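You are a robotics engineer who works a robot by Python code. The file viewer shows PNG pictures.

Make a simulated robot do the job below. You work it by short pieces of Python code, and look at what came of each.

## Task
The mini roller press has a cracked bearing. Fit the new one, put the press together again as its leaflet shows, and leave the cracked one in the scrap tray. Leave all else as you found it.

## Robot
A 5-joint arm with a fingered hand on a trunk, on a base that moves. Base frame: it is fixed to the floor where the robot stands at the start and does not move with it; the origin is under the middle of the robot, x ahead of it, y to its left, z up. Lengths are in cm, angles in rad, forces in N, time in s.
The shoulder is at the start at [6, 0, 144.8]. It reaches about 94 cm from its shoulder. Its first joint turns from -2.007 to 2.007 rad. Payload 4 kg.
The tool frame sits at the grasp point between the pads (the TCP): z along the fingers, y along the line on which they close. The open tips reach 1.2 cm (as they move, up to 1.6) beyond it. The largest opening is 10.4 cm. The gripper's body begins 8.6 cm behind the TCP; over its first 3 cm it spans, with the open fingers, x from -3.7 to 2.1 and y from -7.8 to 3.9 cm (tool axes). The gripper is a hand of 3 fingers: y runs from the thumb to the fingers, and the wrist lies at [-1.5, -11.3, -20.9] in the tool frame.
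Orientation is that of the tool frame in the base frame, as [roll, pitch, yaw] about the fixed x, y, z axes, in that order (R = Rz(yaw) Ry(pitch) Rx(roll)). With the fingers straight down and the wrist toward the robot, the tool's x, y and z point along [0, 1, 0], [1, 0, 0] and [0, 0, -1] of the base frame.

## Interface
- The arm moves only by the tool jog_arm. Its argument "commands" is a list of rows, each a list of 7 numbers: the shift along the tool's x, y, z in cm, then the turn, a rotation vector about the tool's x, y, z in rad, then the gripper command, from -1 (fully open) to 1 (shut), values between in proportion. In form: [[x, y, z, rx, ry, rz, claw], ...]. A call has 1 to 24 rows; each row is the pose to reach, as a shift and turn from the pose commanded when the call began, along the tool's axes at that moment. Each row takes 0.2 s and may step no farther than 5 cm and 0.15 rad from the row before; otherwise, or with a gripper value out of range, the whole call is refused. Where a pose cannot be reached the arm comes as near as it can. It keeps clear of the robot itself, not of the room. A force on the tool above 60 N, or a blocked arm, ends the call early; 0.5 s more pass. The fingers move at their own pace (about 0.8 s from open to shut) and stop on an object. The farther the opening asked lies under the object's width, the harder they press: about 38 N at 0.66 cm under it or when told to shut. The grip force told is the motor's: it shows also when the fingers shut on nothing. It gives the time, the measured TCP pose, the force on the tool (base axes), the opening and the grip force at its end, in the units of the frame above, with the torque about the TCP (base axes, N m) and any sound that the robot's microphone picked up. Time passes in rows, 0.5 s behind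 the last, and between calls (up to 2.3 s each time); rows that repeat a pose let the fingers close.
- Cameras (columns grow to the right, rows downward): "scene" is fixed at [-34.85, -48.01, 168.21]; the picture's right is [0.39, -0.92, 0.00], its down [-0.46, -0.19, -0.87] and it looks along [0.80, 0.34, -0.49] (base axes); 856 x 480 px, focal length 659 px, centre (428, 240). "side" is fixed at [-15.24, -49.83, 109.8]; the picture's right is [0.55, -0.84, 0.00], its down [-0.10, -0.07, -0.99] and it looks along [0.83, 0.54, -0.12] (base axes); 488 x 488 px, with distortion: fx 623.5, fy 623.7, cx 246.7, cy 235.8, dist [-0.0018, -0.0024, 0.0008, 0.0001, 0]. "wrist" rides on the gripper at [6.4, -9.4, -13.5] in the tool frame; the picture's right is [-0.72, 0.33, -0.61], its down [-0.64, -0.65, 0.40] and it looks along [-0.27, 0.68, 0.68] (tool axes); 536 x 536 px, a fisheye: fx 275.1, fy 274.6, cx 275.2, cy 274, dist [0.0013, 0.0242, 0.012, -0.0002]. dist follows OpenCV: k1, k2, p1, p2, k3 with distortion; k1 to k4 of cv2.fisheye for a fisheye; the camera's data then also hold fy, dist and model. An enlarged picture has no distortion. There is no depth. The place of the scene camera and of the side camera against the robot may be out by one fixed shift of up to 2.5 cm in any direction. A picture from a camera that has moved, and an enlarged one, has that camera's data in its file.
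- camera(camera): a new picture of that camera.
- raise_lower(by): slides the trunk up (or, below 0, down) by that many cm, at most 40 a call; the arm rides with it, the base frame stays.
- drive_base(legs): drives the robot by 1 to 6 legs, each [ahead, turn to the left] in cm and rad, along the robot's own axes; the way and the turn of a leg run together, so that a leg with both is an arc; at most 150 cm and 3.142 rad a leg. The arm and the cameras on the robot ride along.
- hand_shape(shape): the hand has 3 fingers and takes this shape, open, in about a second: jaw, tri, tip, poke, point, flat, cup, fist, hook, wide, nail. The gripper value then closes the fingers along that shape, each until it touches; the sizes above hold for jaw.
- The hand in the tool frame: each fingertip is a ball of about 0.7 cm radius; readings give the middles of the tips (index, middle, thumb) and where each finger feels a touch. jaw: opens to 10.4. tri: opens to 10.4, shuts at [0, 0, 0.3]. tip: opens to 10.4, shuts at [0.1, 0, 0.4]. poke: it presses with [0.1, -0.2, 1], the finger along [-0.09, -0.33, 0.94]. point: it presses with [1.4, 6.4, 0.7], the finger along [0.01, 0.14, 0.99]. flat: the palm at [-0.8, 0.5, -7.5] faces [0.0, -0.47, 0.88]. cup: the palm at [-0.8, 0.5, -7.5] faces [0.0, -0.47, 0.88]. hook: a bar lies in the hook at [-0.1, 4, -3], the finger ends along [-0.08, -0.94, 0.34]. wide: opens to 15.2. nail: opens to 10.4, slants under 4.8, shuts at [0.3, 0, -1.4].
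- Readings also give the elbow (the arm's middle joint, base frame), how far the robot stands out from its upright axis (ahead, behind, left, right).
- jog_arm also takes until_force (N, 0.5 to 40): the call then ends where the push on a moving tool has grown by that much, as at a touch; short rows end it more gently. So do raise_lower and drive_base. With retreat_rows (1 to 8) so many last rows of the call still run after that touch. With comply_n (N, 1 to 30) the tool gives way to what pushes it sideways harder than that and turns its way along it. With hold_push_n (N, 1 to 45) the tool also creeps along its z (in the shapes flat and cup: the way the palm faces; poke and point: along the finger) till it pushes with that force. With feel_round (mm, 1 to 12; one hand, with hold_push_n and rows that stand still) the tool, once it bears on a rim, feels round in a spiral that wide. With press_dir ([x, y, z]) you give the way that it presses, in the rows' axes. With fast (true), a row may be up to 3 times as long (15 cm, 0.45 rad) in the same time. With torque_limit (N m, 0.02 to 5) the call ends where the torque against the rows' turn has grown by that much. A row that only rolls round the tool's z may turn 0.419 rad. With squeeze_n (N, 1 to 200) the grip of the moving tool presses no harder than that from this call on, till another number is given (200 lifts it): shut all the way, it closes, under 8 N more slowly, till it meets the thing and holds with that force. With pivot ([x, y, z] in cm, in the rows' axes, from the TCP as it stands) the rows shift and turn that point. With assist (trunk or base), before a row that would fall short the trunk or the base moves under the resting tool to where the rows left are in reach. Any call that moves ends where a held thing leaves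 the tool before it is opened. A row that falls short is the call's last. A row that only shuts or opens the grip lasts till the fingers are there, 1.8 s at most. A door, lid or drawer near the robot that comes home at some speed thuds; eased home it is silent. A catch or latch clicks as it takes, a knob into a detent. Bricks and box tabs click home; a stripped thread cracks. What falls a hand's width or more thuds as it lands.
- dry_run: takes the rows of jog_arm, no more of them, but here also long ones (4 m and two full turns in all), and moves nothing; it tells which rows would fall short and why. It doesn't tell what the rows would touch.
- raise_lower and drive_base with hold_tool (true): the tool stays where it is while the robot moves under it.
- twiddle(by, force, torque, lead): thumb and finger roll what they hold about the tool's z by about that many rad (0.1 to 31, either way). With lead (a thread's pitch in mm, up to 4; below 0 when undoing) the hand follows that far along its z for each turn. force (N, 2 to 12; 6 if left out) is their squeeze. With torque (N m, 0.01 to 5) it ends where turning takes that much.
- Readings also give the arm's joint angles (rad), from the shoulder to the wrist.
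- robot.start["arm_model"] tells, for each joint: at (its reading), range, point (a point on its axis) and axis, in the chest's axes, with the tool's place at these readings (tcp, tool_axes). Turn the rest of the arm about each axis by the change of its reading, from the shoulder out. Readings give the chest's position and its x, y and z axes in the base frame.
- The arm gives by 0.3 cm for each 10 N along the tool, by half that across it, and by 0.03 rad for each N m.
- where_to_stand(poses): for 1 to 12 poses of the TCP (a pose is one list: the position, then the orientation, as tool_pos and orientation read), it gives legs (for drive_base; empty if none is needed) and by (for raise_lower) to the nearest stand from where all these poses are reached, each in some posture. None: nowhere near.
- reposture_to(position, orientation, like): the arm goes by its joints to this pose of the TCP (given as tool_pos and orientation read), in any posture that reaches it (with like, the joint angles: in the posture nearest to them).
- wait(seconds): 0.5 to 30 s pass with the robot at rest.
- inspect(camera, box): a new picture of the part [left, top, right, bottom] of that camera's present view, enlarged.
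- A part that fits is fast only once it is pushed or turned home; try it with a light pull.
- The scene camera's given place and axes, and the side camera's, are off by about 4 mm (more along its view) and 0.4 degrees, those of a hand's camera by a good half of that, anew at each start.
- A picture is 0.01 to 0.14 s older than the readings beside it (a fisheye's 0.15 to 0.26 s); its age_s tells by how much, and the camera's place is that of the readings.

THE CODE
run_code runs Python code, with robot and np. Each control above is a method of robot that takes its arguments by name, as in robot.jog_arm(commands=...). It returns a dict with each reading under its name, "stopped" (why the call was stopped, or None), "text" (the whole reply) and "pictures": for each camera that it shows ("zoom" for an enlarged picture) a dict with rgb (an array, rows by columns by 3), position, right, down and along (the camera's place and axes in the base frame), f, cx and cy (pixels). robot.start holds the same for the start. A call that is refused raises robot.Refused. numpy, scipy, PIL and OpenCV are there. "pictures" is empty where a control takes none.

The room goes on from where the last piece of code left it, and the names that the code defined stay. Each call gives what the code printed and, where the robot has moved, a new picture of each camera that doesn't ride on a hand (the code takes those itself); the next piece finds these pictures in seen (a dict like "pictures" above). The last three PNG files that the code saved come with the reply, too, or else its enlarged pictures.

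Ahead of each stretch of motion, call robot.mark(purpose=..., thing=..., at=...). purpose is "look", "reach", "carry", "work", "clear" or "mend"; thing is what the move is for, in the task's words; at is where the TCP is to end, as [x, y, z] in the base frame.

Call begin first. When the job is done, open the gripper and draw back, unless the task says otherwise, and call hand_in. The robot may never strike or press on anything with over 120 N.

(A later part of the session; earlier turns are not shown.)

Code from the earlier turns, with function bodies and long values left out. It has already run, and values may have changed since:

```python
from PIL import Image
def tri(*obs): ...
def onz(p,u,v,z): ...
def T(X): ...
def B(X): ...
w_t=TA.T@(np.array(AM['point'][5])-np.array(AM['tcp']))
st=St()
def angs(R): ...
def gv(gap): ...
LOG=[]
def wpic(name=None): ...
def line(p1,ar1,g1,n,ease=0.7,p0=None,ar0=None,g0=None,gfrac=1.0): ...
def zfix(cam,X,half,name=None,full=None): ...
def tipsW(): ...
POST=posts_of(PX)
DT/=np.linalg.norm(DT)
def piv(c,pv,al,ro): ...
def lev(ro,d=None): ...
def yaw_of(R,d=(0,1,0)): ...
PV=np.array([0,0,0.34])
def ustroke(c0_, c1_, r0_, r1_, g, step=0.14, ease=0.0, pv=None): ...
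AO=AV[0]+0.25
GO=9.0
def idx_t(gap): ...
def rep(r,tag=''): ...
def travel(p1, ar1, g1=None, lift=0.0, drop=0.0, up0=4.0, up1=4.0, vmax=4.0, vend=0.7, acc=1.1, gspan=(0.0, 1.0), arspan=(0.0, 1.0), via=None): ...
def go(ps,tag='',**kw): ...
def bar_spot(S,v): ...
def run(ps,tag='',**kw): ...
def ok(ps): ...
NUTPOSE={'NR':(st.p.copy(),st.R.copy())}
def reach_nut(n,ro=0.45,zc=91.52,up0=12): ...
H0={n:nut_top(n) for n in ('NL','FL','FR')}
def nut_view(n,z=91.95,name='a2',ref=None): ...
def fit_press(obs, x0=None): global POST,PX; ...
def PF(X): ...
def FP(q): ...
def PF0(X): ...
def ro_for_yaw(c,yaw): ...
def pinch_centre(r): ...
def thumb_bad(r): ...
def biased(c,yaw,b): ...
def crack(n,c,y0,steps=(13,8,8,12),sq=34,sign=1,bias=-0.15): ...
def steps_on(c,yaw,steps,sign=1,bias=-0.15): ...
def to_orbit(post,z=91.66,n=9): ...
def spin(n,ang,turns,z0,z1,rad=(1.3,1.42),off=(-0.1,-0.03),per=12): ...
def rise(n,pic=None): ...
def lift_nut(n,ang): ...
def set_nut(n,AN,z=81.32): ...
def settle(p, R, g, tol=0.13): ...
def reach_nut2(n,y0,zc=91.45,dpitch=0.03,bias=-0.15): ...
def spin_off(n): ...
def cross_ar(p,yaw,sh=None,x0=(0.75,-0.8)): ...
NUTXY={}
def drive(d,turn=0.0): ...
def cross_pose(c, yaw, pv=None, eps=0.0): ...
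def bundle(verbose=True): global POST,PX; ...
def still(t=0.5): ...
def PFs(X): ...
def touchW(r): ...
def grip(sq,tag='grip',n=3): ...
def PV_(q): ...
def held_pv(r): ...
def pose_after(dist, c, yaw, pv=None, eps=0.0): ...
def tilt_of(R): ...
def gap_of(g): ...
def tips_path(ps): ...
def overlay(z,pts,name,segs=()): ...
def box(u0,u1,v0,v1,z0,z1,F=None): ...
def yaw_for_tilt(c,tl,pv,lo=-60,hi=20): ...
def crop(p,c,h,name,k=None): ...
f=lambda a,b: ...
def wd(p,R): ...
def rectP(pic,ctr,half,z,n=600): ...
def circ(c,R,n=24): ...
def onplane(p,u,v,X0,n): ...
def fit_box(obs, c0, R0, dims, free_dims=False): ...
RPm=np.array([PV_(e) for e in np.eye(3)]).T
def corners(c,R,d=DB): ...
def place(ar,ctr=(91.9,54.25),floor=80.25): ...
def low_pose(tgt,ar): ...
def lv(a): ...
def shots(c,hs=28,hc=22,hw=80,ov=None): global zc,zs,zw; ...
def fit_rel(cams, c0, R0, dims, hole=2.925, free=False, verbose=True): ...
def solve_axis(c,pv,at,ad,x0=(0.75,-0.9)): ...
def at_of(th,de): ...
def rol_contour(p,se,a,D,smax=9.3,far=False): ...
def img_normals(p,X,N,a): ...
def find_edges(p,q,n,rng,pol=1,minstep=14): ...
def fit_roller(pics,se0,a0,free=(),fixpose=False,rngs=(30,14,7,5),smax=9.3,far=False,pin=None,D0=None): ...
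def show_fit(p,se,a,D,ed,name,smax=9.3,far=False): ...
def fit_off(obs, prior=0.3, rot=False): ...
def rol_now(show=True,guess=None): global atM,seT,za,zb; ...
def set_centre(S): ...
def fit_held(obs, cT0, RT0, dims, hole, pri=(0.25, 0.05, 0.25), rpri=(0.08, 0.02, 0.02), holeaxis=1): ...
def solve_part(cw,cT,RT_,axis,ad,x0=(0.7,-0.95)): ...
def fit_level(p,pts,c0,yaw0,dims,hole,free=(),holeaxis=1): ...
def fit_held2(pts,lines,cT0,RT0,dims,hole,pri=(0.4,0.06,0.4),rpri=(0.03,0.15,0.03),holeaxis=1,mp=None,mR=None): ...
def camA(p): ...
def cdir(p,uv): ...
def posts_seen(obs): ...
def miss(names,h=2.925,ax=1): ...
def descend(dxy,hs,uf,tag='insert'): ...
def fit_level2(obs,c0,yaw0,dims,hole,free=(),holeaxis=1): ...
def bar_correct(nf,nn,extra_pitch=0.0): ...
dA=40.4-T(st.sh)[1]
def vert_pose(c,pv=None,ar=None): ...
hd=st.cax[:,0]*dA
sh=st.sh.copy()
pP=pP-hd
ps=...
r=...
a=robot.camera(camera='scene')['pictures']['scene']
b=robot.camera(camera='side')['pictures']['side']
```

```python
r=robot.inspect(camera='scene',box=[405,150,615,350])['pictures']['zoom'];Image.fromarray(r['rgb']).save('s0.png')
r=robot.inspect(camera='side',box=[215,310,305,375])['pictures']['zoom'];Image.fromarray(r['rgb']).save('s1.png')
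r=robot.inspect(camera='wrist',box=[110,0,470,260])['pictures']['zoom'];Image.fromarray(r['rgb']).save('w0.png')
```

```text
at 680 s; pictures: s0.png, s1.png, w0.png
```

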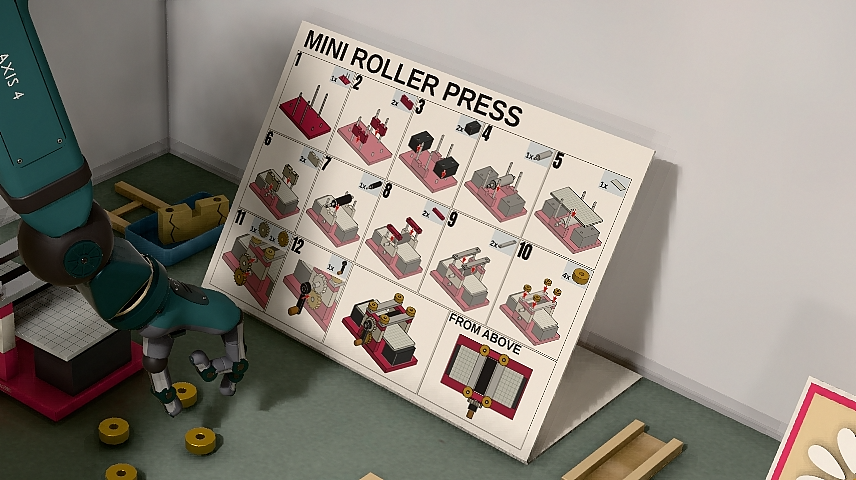

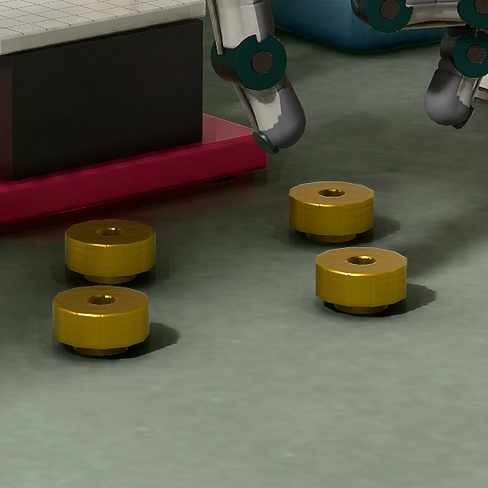

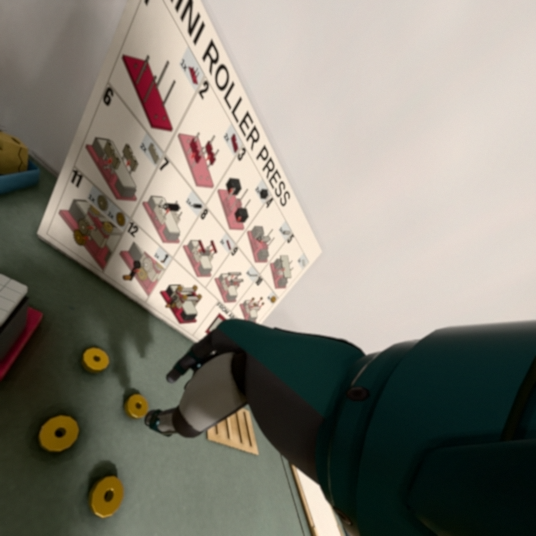

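```python
for i,l in enumerate(LOG):
    if 81<l[3][2]<82.5 and T(l[3])[1]<34 and T(l[3])[0]<72: print(i,l[0],T(l[1]).round(2),T(l[3]).round(2),np.round(angs(l[4]),3))
c=NUTXY['FR']
zw=zfix('wrist',c,70,'w2');overlay(zw,[c,*tipsW()[[0,2]]],'w2')
zs=zfix('side',c+[0,0,2],35,'s1');overlay(zs,[c,*tipsW()[[0,2]]],'s1')
zc=zfix('scene',c+[0,0,2],28,'s2');overlay(zc,[c,*tipsW()[[0,2]]],'s2')
```

```text
51 over [58.31 27.08 81.38] [58.33 26.92 81.35] [-0.73  0.87 -0.  ]
52 touch [58.35 26.92 81.35] [58.35 26.92 81.35] [-0.73  0.87 -0.  ]
53 open [58.35 26.92 81.36] [58.34 26.92 81.37] [-0.73  0.87 -0.  ]
79 carry [62.22 32.94 81.74] [62.2  32.99 81.81] [-0.58  0.87  0.  ]
80 touch [62.25 32.91 81.31] [62.25 32.91 81.31] [-0.58  0.87  0.  ]
81 open [62.28 32.9  81.32] [62.31 32.89 81.33] [-0.58  0.87  0.  ]
97 carry [70.77 32.22 81.61] [70.73 32.24 81.55] [-0.56  0.88 -0.01]
98 touch [70.7  32.2  81.25] [70.7  32.2  81.25] [-0.56  0.88 -0.  ]
99 open [70.71 32.21 81.26] [70.72 32.21 81.27] [-0.56  0.88 -0.  ]
120 carry [66.83 25.64 81.72] [66.85 25.68 81.77] [-0.7   0.88  0.  ]
121 touch [66.86 25.64 81.32] [66.86 25.64 81.32] [-0.7   0.87 -0.  ]
122 open [66.87 25.63 81.33] [66.87 25.63 81.35] [-0.7   0.87  0.  ]
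133 touch [62.38 26.57 82.03] [62.38 26.57 82.03] [ 0.17  0.54 -1.11]
134 open [62.34 26.49 82.06] [62.3  26.41 82.09] [ 0.17  0.54 -1.11]
142 set [66.23 32.21 82.08] [66.23 32.21 82.08] [ 0.4   0.64 -0.98]
143 open [66.23 32.21 82.07] [66.23 32.21 82.06] [ 0.4   0.64 -0.97]
157 set [68.33  8.66 81.76] [68.33  8.66 81.76] [ 0.07  0.62 -1.01]
158 open [68.36  8.58 81.86] [68.39  8.51 81.89] [ 0.07  0.61 -1.01]
206 down [68.17  8.62 81.91] [68.05  8.57 81.96] [ 0.08  0.6  -1.01]
207 grip [68.1   8.6  81.93] [68.04  8.58 81.96] [ 0.08  0.6  -1.01]
222 down [66.28 32.29 82.07] [66.27 32.34 82.12] [ 0.4   0.67 -0.92]
223 grip [66.27 32.32 82.09] [66.26 32.34 82.11] [ 0.4   0.67 -0.93]
229 down [62.29 26.43 81.9 ] [62.32 26.46 81.84] [ 0.17  0.53 -1.11]
230 grip [62.3  26.45 81.89] [62.32 26.48 81.88] [ 0.17  0.53 -1.11]
at 680 s; pictures: w2.png, s1.png, s2.png
```

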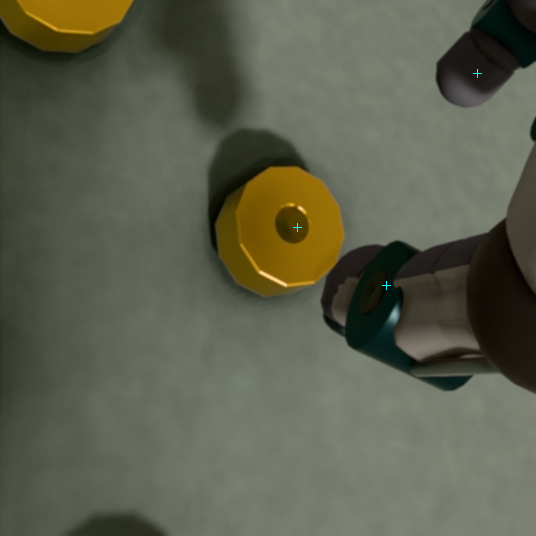

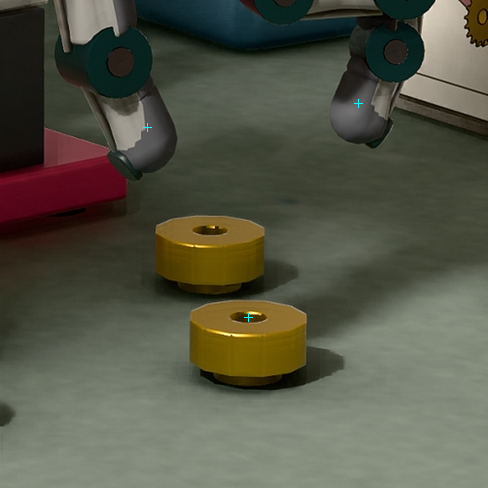

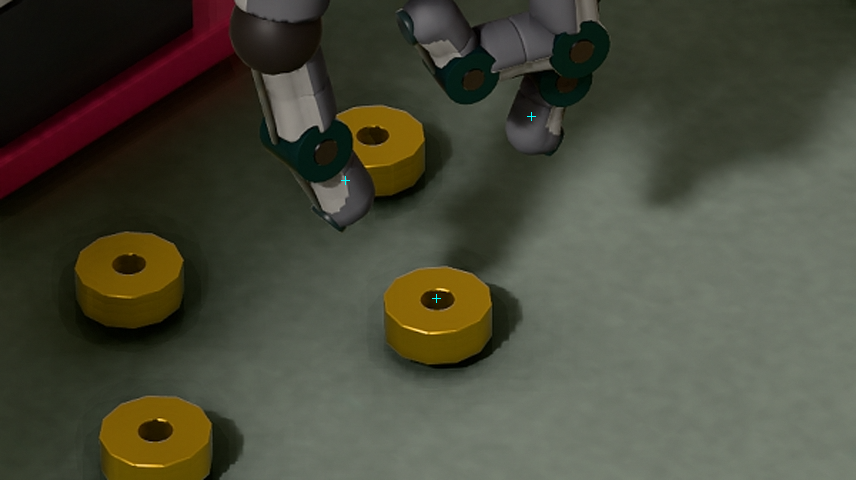

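```python
def nut_down(n,z=81.36,dxy=(0,0)):
    c=np.r_[NUTXY[n][:2],z-0.26]+B([dxy[0],dxy[1],0]);p,R=vert_pose(c);return p,R
p,R=nut_down('FR');print(T(p))
robot.mark(purpose='reach',thing='thumb nut',at=p.tolist())
ps=line(p+[0,0,0.5],(0.875,0),gv(3.9),5)
r=run(ps,'over');print(T(tipsW()).round(2))
r=run([(p,R,gv(3.9))],'down',until_force=2);print(T(tipsW()).round(2),'mid-nut',T(pinch_centre(r)-NUTXY['FR']).round(2))
c=NUTXY['FR']
zw=zfix('wrist',c,70,'w2');zs=zfix('side',c,26,'s1');zc=zfix('scene',c,22,'s2')
```

```text
[66.84 25.65 81.44]
over t 681.0 | T [66.74 25.69 81.72] err [-0.1   0.04 -0.22] [ 3. -5. -5.] | F [-0.5  1.2 -0.5] M [-0.01  0.03  0.  ] gap 3.94 ff 0.1 touch None
[[69.19 24.94 81.43]
 [65.85 25.   86.45]
 [64.19 26.52 81.24]]
down t 681.6 | T [66.69 25.67 81.46] err [-0.16  0.01  0.02] [-2.  3.  7.] | F [-0.2 -0.3 -0.4] M [0.02 0.01 0.  ] gap 3.94 ff 0.1 touch None
[[69.14 24.94 81.15]
 [65.84 24.99 86.2 ]
 [64.12 26.46 80.99]] mid-nut [-0.23  0.06 -0.11]
at 682 s; pictures: scene, side, w2.png, s1.png, s2.png
```

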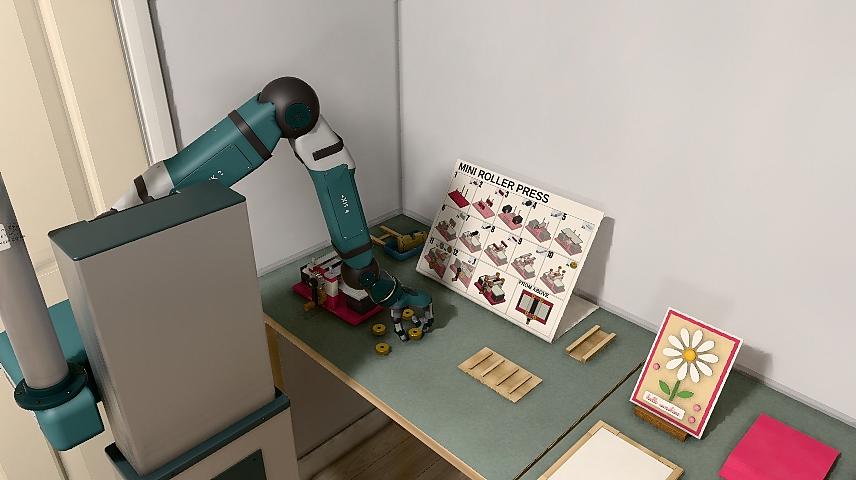

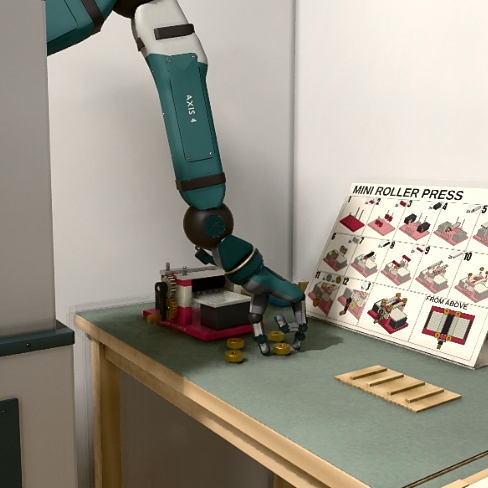

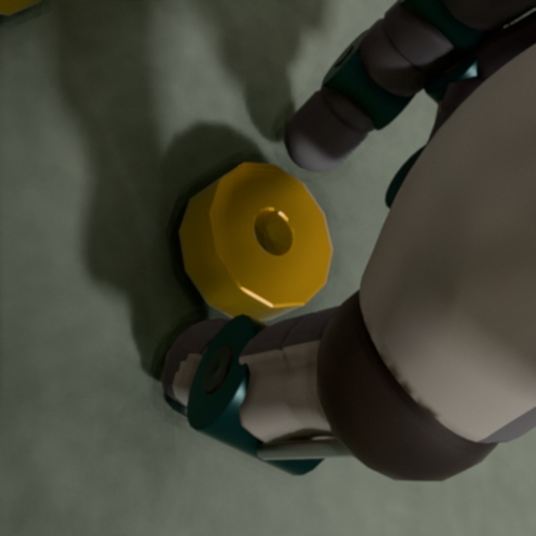

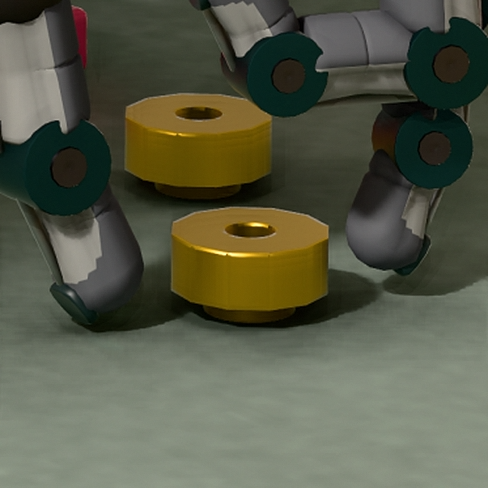

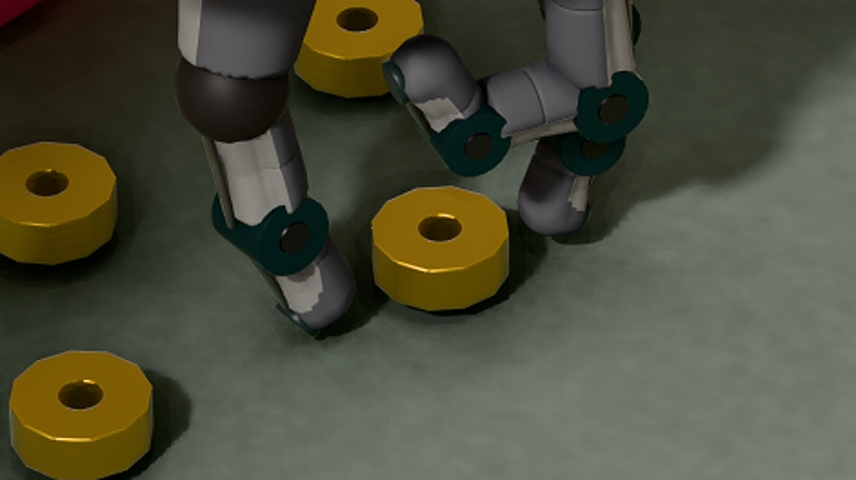

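```python
r=run([(st.p+B([0.1,-0.03,0]),st.R,gv(3.0))],'centre',squeeze_n=9)
r=grip(9);print(r['fingertips'],'pinch-nut',T(pinch_centre(r)-NUTXY['FR']).round(2))
zw=zfix('wrist',c,70,'w2');zs=zfix('side',c,26,'s1');zc=zfix('scene',c,22,'s2')
```

```text
centre t 682.2 | T [66.86 25.55 81.38] err [-0.   -0.08 -0.07] [-2. -0.  5.] | F [-1.   0.9 -0.2] M [0.03 0.   0.  ] gap 3.26 ff 3.4 touch None
grip t 683.1 | T [66.88 25.55 81.4 ] err [ 0.02 -0.04 -0.01] [-1. -0.  3.] | F [-0.3  0.   0.4] M [0.   0.02 0.01] gap 2.52 ff 8.7 touch [[0.01, 1.28, 0.32], None, [-0.02, -1.33, 0.34]]
[[0.1, 1.76, 0.32], [-0.87, -0.39, -5.24], [0.01, -1.94, 0.25]] pinch-nut [-0.03 -0.02 -0.07]
at 683 s; pictures: scene, side, w2.png, s1.png, s2.png
```

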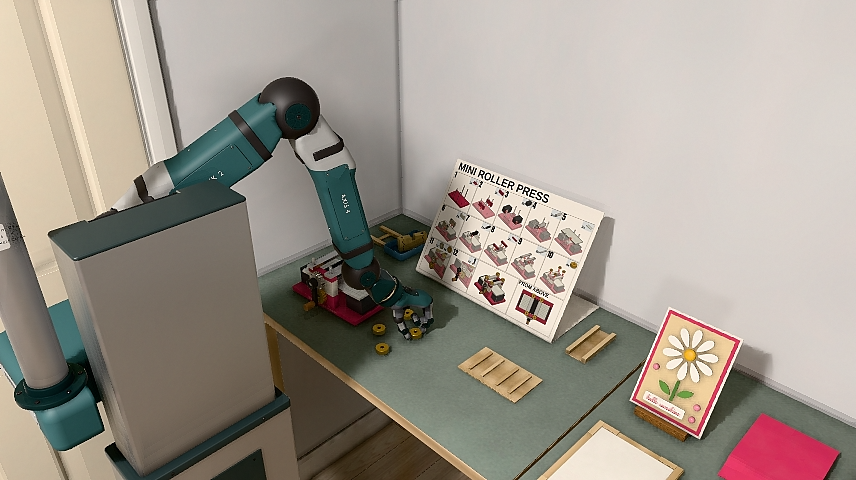

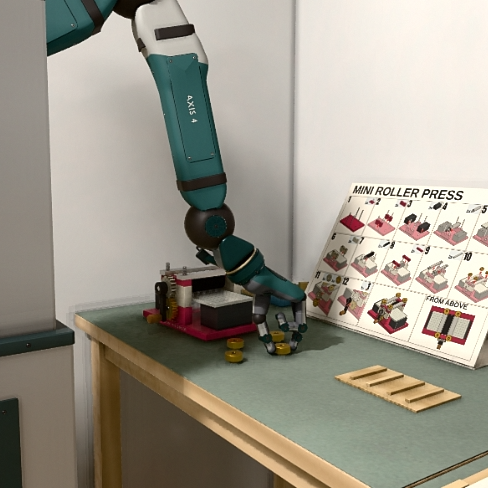

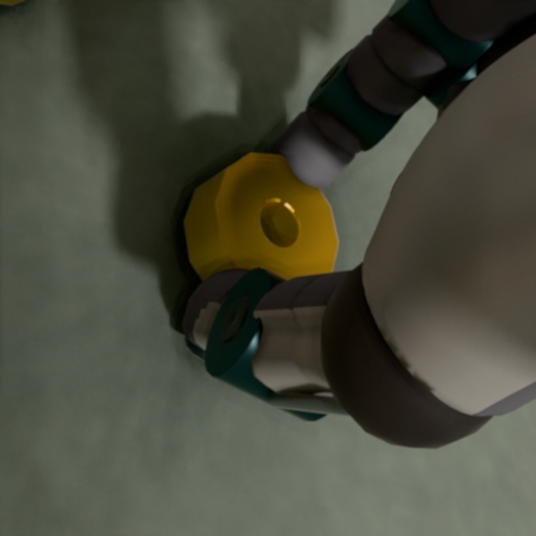

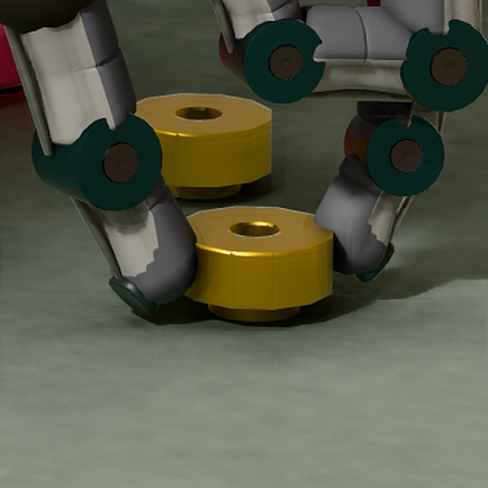

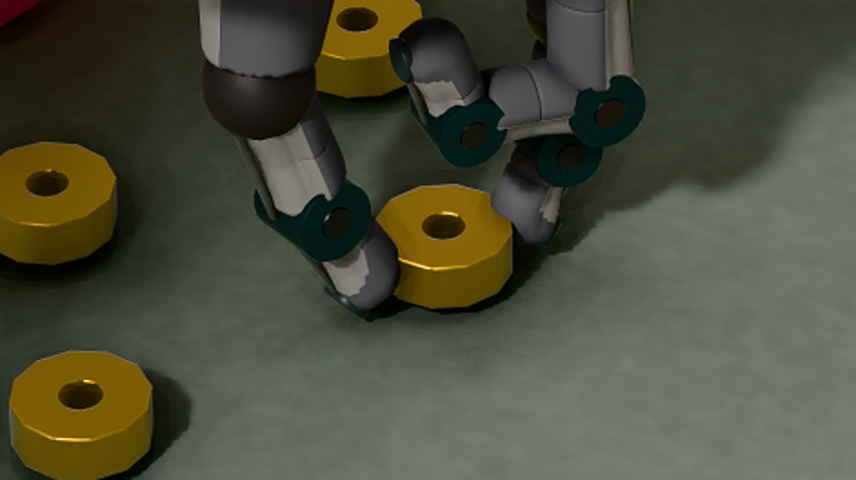

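```python
def nut_in_hand(n):
    global NT,NA
    top=NUTXY[n].copy();top[2]=81.17
    pc=pinch_centre(st.r);top[:2]=0.5*(top[:2]+pc[:2])
    NT=st.mR.T@(top-st.mp);NA=st.mR.T@np.array([0,0,1.0]);print('nut top in tool',NT.round(2),NA.round(2))
def nut_carry(n,h=0.45,via=None,up0=13,up1=2):
    c=POST[n]+[0,0,h+1.42];ar=angs(st.R)[1:];p,R=piv(c,NT,*ar)
    ps=travel(p,ar,1.0,lift=1.2,drop=0.6,up0=up0,up1=up1,via=via,vmax=3.6)
    return p,R,ps
nut_in_hand('FR')
p,R,ps=nut_carry('FR');print(len(ps),[PF(a+b@NT-[0,0,1.42]).round(1).tolist() for a,b,_ in ps],ok(ps))
```

```text
nut top in tool [ 0.07 -0.07  0.23] [-0.    0.05 -1.  ]
12 [[-0.4, -23.5, 80.4], [-0.4, -23.4, 81.6], [-0.3, -23.1, 83.7], [0.1, -21.9, 86.6], [0.8, -19.6, 89.2], [1.6, -16.8, 91.1], [2.5, -13.7, 92.5], [3.4, -10.4, 93.4], [4.4, -7.1, 93.8], [5.2, -4.5, 93.8], [5.6, -3.0, 93.3], [5.6, -2.9, 92.5]] True
at 683 s; pictures: scene, side
```

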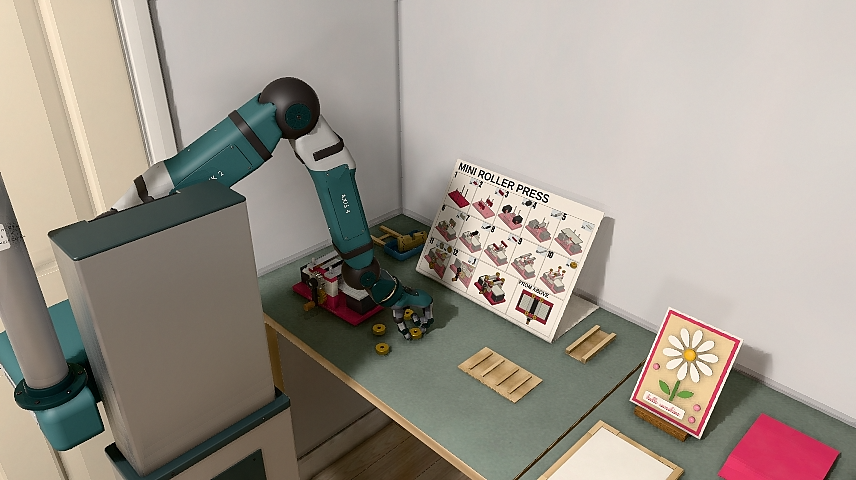

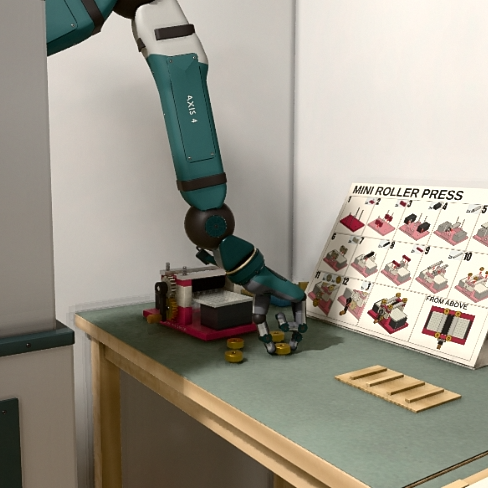

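```python
robot.mark(purpose='carry',thing='thumb nut',at=p.tolist())
r=go(ps,'carry');r=still();print(r['fingertips'],r.get('touch'))
def nut_shots(n,dz=0.6):
    global zs,zc,zw
    c=POST[n]+[0,0,dz]
    zw=zfix('wrist',c,60,'w2');zs=zfix('side',c,22,'s1');zc=zfix('scene',c,20,'s2')
    top=st.mp+st.mR@NT;print('nut top - post (press axes)',((top-POST[n])@RPm).round(2))
    for z_,nm in((zw,'w2'),(zs,'s1'),(zc,'s2')): overlay(z_,[POST[n],top],nm)
nut_shots('FR')
```

```text
carry t 685.9 | T [71.83 46.43 94.07] err [ 0.23 -0.03 -0.05] [ 1.  3. -4.] | F [ 0.1  0.9 -0.8] M [-0.02  0.02 -0.01] gap 2.28 ff 8.4 touch [[-0.05, 1.27, 0.34], None, [0.02, -1.25, 0.32]]
[[0.06, 1.79, 0.36], [-0.86, -0.3, -5.91], [0.01, -1.9, 0.34]] [[0.05, 1.24, 0.25], None, [0.03, -1.32, 0.25]]
nut top - post (press axes) [ 0.2  -0.02  1.82]
at 686 s; pictures: scene, side, w2.png, s1.png, s2.png
```

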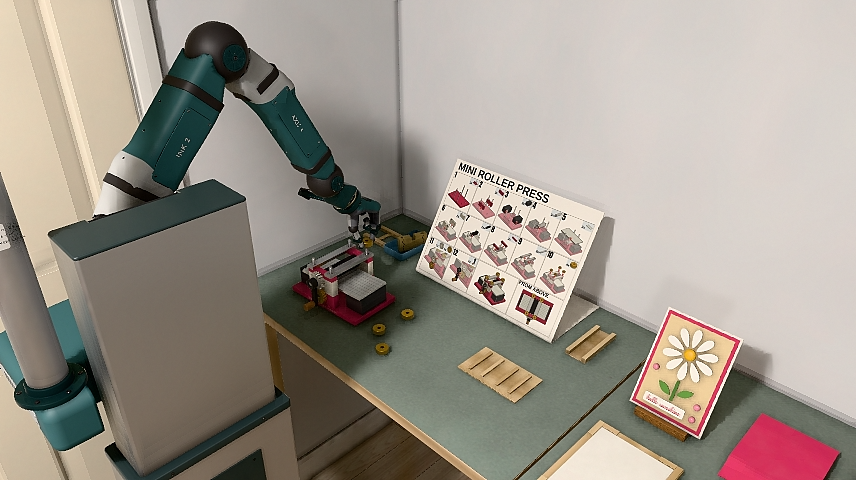

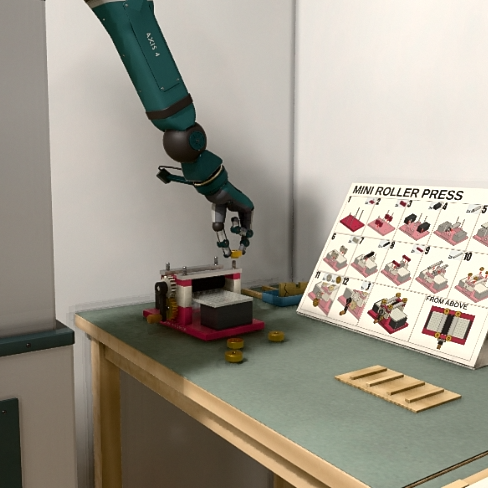

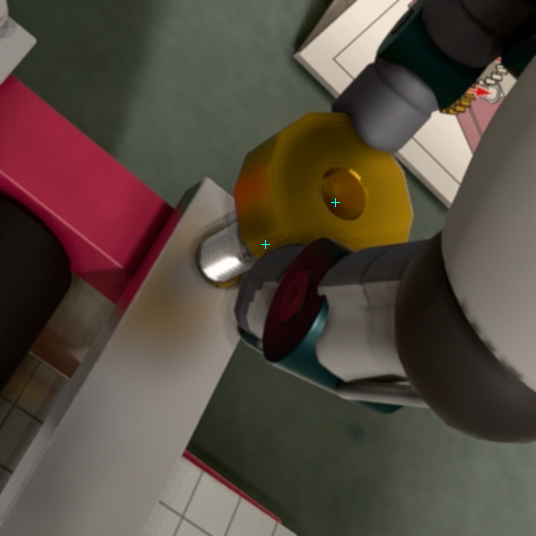

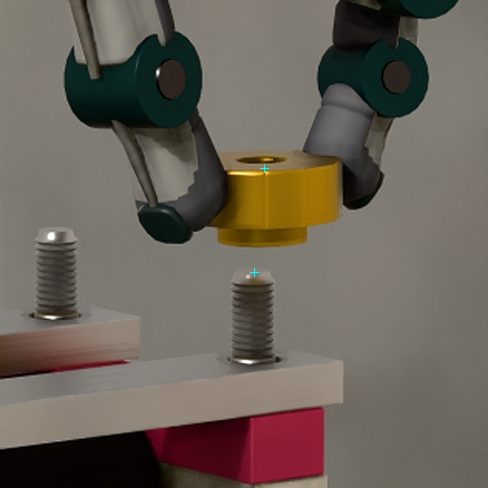

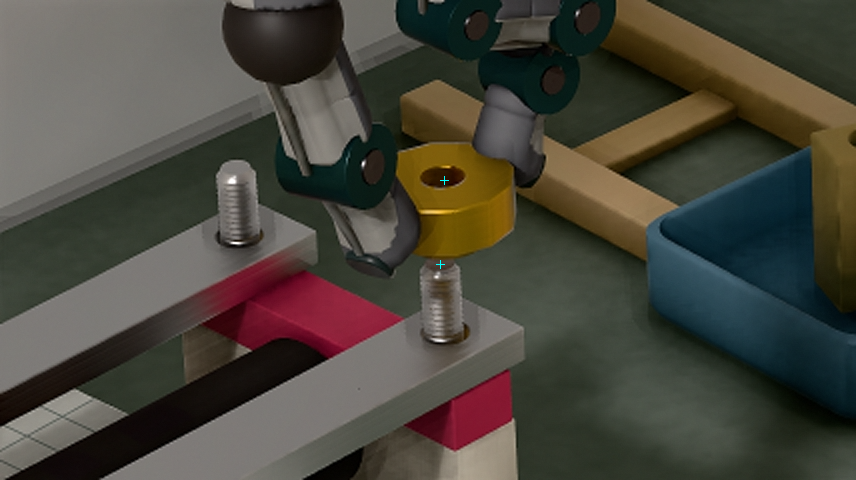

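```python
zs0,zc0,zw0=zs,zc,zw
Xn,e=tri((zs,261,159.5),(zc,442,176.5));Xp,e2=tri((zs,252.5,271),(zc,440.5,264))
print(((Xn-Xp)@RPm).round(2),e,e2,((Xp-POST['FR'])@RPm).round(2))
Xn3,e=tri((zs,261,159.5),(zc,442,176.5),(zw,345,194));print(((Xn3-POST['FR'])@RPm).round(2),e)
Xw=onz(zw,345,194,Xn[2]);Xb=onz(zw,222,259,90.48);print('wrist',((Xw-POST['FR'])@RPm).round(2),((Xb-POST['FR'])@RPm).round(2))
def crop(p,x0,y0,x1,y1,name,k=3):
    Image.fromarray(p['rgb'][y0:y1,x0:x1]).resize(((x1-x0)*k,(y1-y0)*k),Image.BICUBIC).save(name+'.png')
crop(zs,180,120,360,390,'s1');crop(zc,360,120,540,360,'s2');crop(zw,170,100,430,320,'w2')
```

```text
[ 0.12 -0.06  1.95] [0.003, 0.003] [0.016, 0.016] [-0.06 -0.06  0.04]
[ 0.2  -0.01  1.98] [0.047, 0.075, 0.107]
wrist [ 0.32 -0.05  1.99] [ 0.21 -0.   -1.54]
at 686 s; pictures: s1.png, s2.png, w2.png
```

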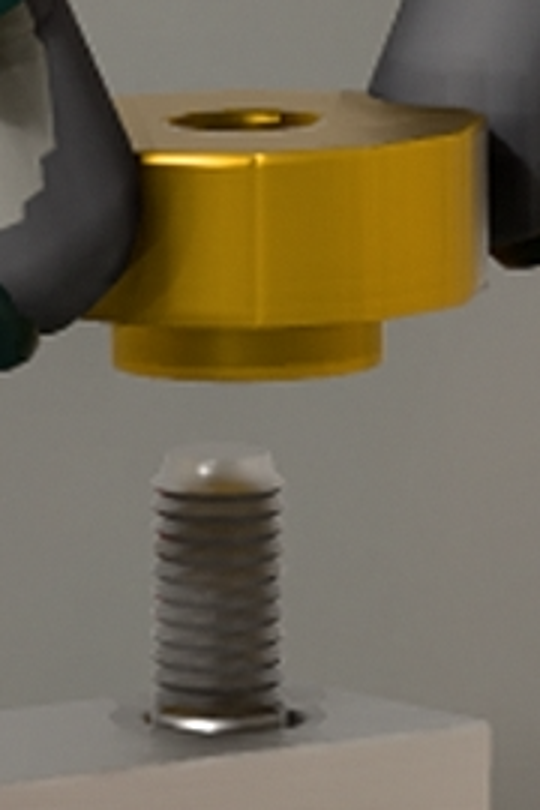

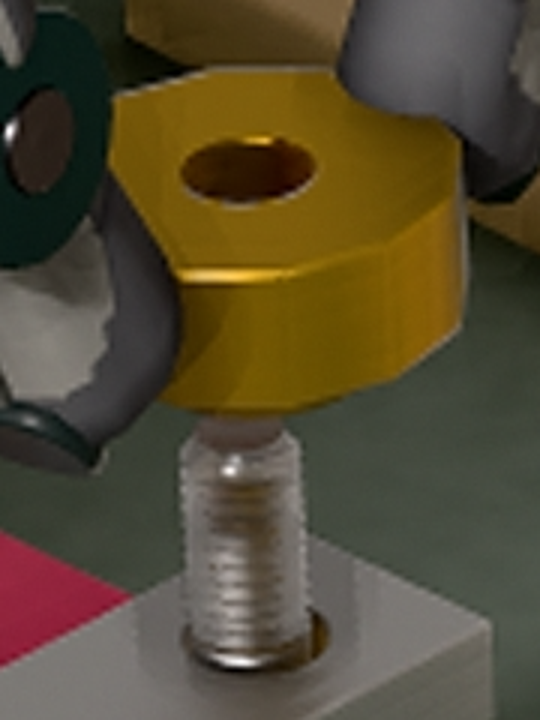

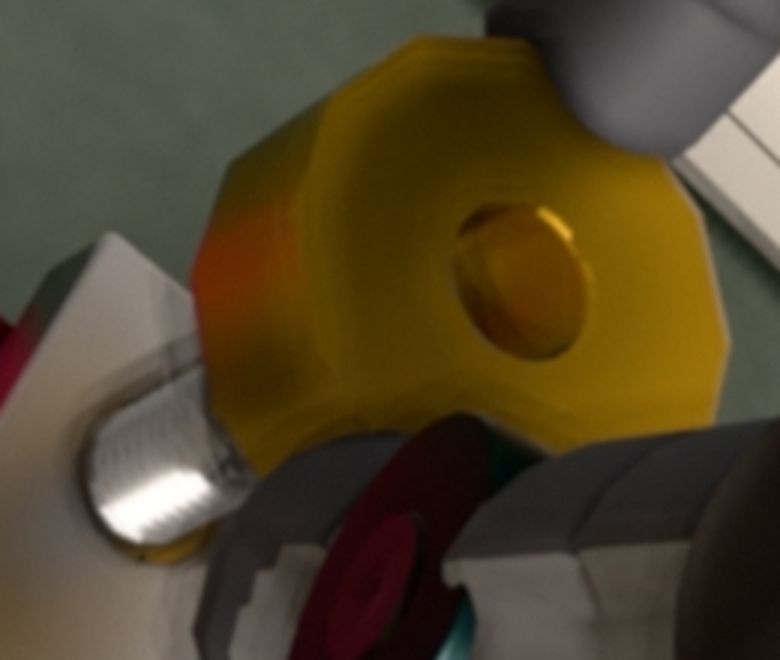

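```python
st.p=st.mp.copy()
s=descend((-0.15,0.08),[0.15,0.33],2.5,'align');nut_shots('FR',0.3)
crop(zs,160,100,360,390,'s1');crop(zc,360,120,540,360,'s2')
```

```text
align t 687.1 | T [71.57 46.42 93.79] err [-0.09 -0.1   0.05] [ 1. -1. -2.] | F [ 0.4 -1.5 -0.5] M [ 0.02  0.01 -0.02] gap 2.28 ff 9.1 touch [[0.01, 1.25, 0.31], None, [0.05, -1.32, 0.26]]
moved [-0.26 -0.02 -0.28] [[0.06, 1.79, 0.36], [-0.86, -0.3, -5.91], [0.01, -1.9, 0.34]] F [ 0.1 -0.1 -1. ] M [-0.   -0.02  0.02]
nut top - post (press axes) [-0.05 -0.04  1.54]
at 688 s; pictures: scene, side, w2.png, s1.png, s2.png
```

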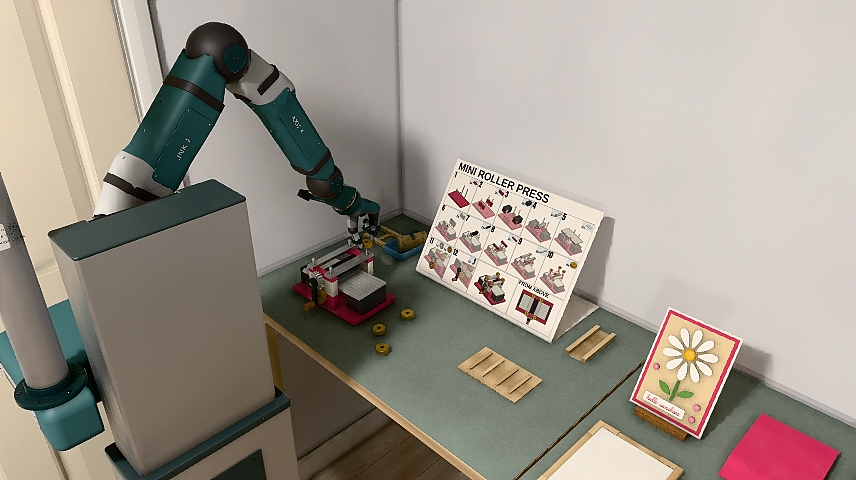

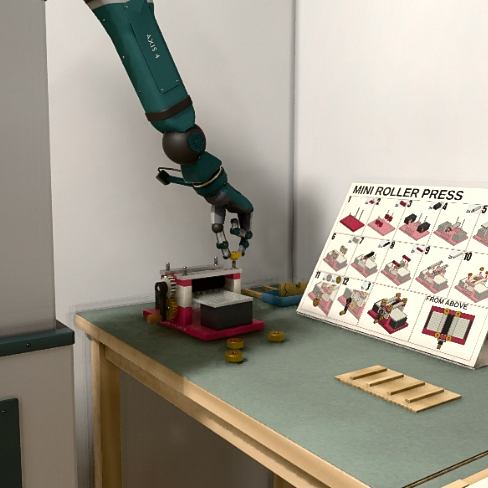

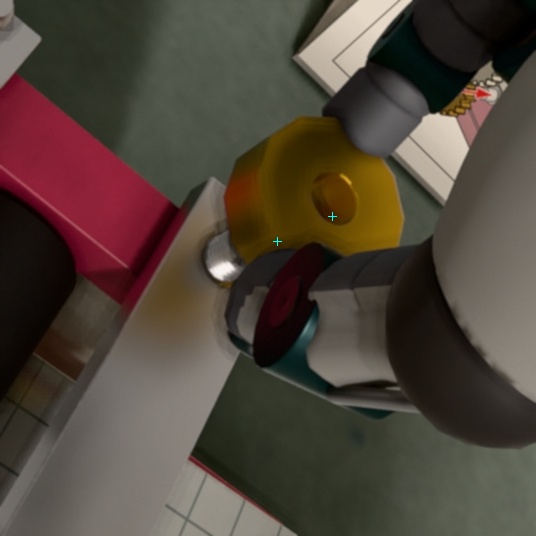

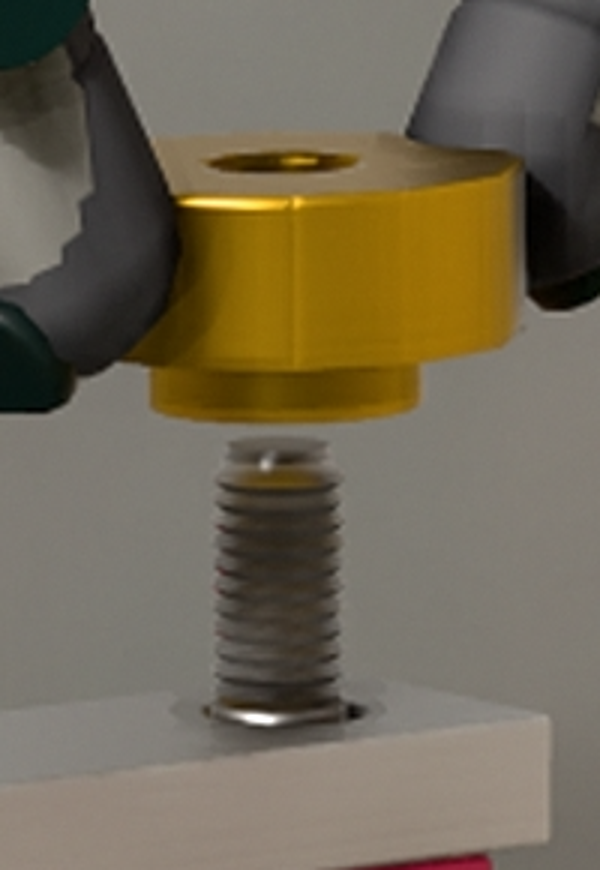

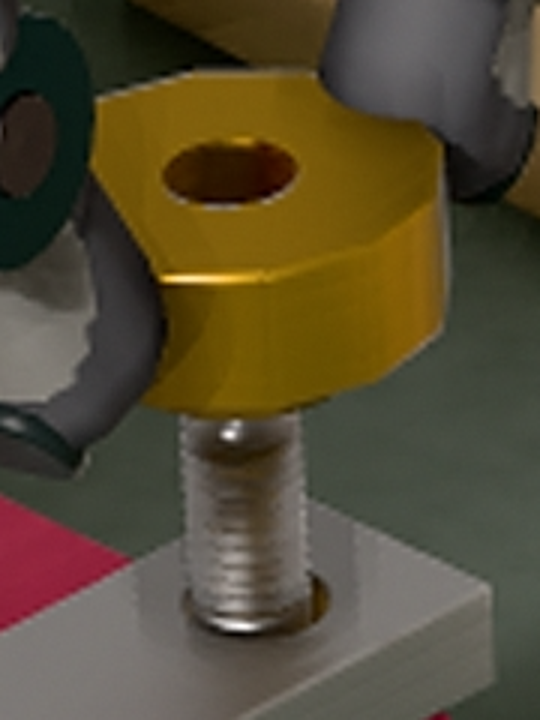

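```python
s=descend((0.0,0.0),[0.2,0.4,0.6,0.8,1.0,1.2,1.4],2.5,'lower');nut_shots('FR',0.0)
crop(zs,130,100,380,390,'s1');crop(zc,340,120,540,360,'s2')
```

```text
lower t 689.8 | T [71.54 46.49 92.56] err [0. 0. 0.] [0. 0. 0.] | F [ 0.1  0.3 -0.5] M [ 0.    0.   -0.02] gap 2.27 ff 8.6 touch [[0.02, 1.29, 0.37], None, [0.0, -1.33, 0.33]]
    stopped in row 7: the force on the tool changed by as much as was asked; the commanded pose now lies on the row's line, as far along as the tool got
moved [-0.01  0.07 -1.23] [[0.03, 1.75, 0.42], [-0.86, -0.3, -5.91], [0.01, -1.9, 0.34]] F [-0.3  0.6  0.4] M [-0.    0.01 -0.03]
nut top - post (press axes) [-0.06  0.03  0.31]
at 690 s; pictures: scene, side, w2.png, s1.png, s2.png
```

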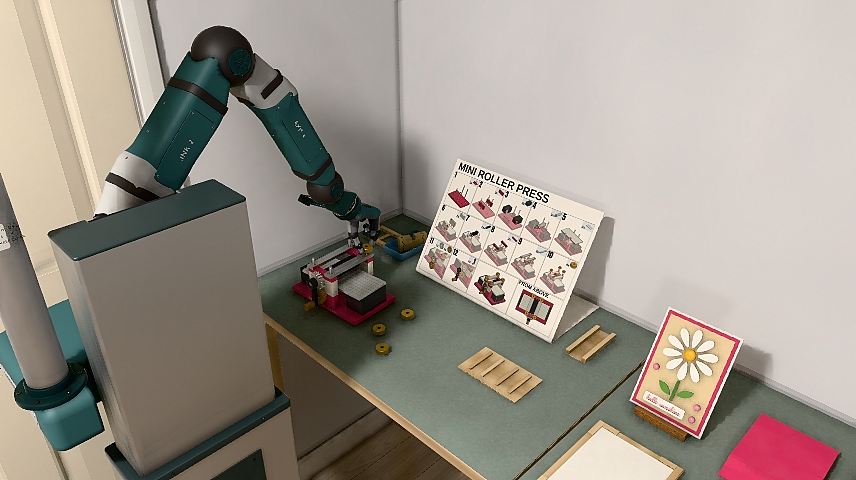

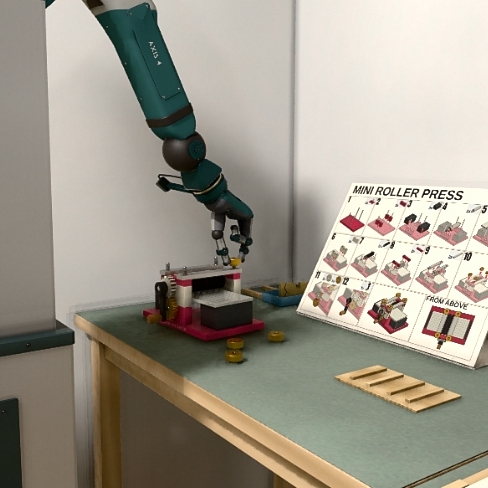

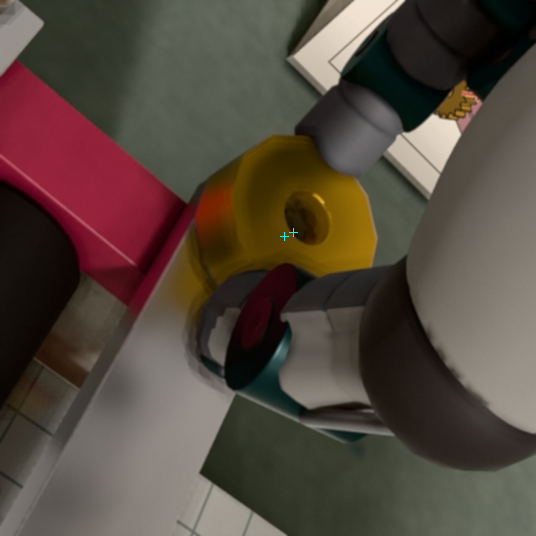

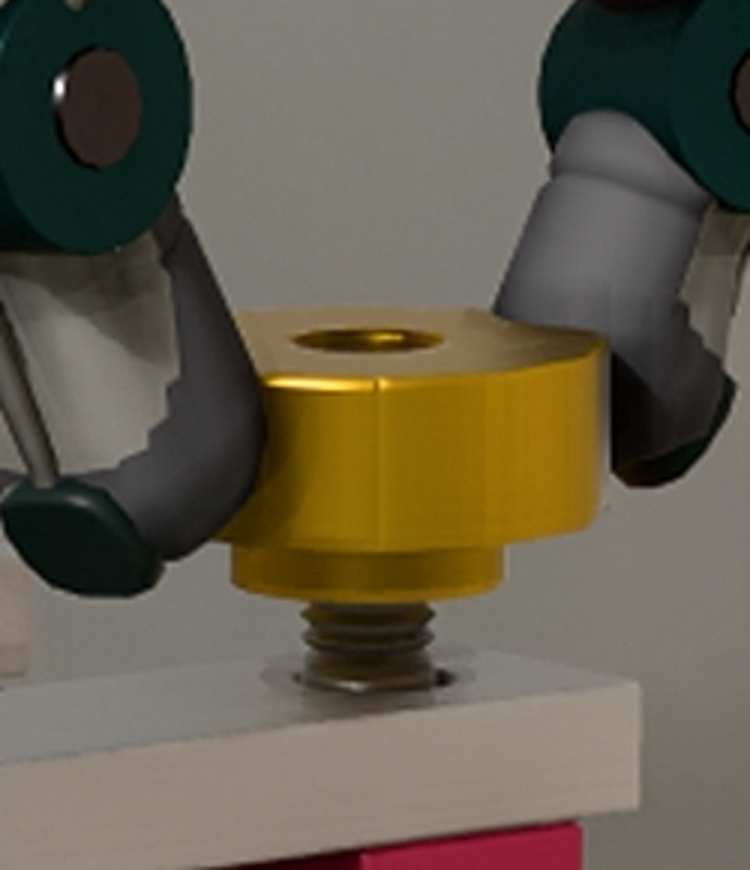

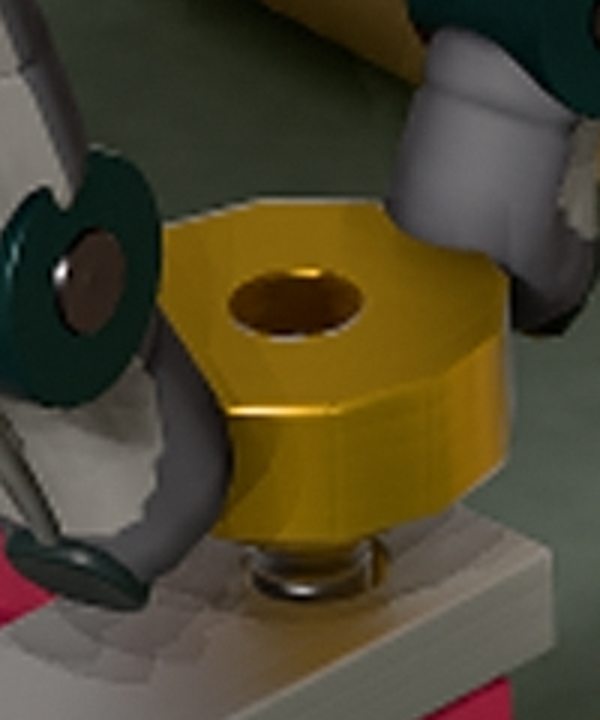

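```python
n='FR';pv=np.array([0.03,-0.07,0.36]);c0=st.p+st.R@pv;y0=yaw_of(st.R);print(T(c0),T(POST[n]),y0,rise(n))
ro1=ro_for_yaw(c0,y0-40);print(ro1)
ps=ustroke(c0-[0,0,0.03],c0-[0,0,0.08],0,ro1,1.0,step=0.13,pv=pv);print(len(ps),ok(ps))
robot.mark(purpose='work',thing='thumb nut',at=ps[-1][0].tolist())
r=run(ps,'start');print(r['fingertips'],rise(n))
zs=zfix('side',POST[n],26,'s1');zc=zfix('scene',POST[n],22,'s2')
```

```text
[71.49 46.51 92.2 ] [71.54 46.53 92.02] 4.926677713120369 [3.61 0.52]
0.8704033312734667
8 True
start t 692.2 | T [71.32 46.29 92.52] err [-0.08  0.01  0.13] [ 3. -2.  3.] | F [-0.1  0.2  0.7] M [-0.03  0.01  0.01] gap 2.34 ff 8.8 touch [[0.0, 1.39, 0.29], None, [0.02, -1.36, 0.37]]
[[-0.01, 1.81, 0.47], [-0.86, -0.3, -5.91], [0.01, -1.9, 0.34]] [0.49 0.5 ]
at 692 s; pictures: scene, side, s1.png, s2.png
```

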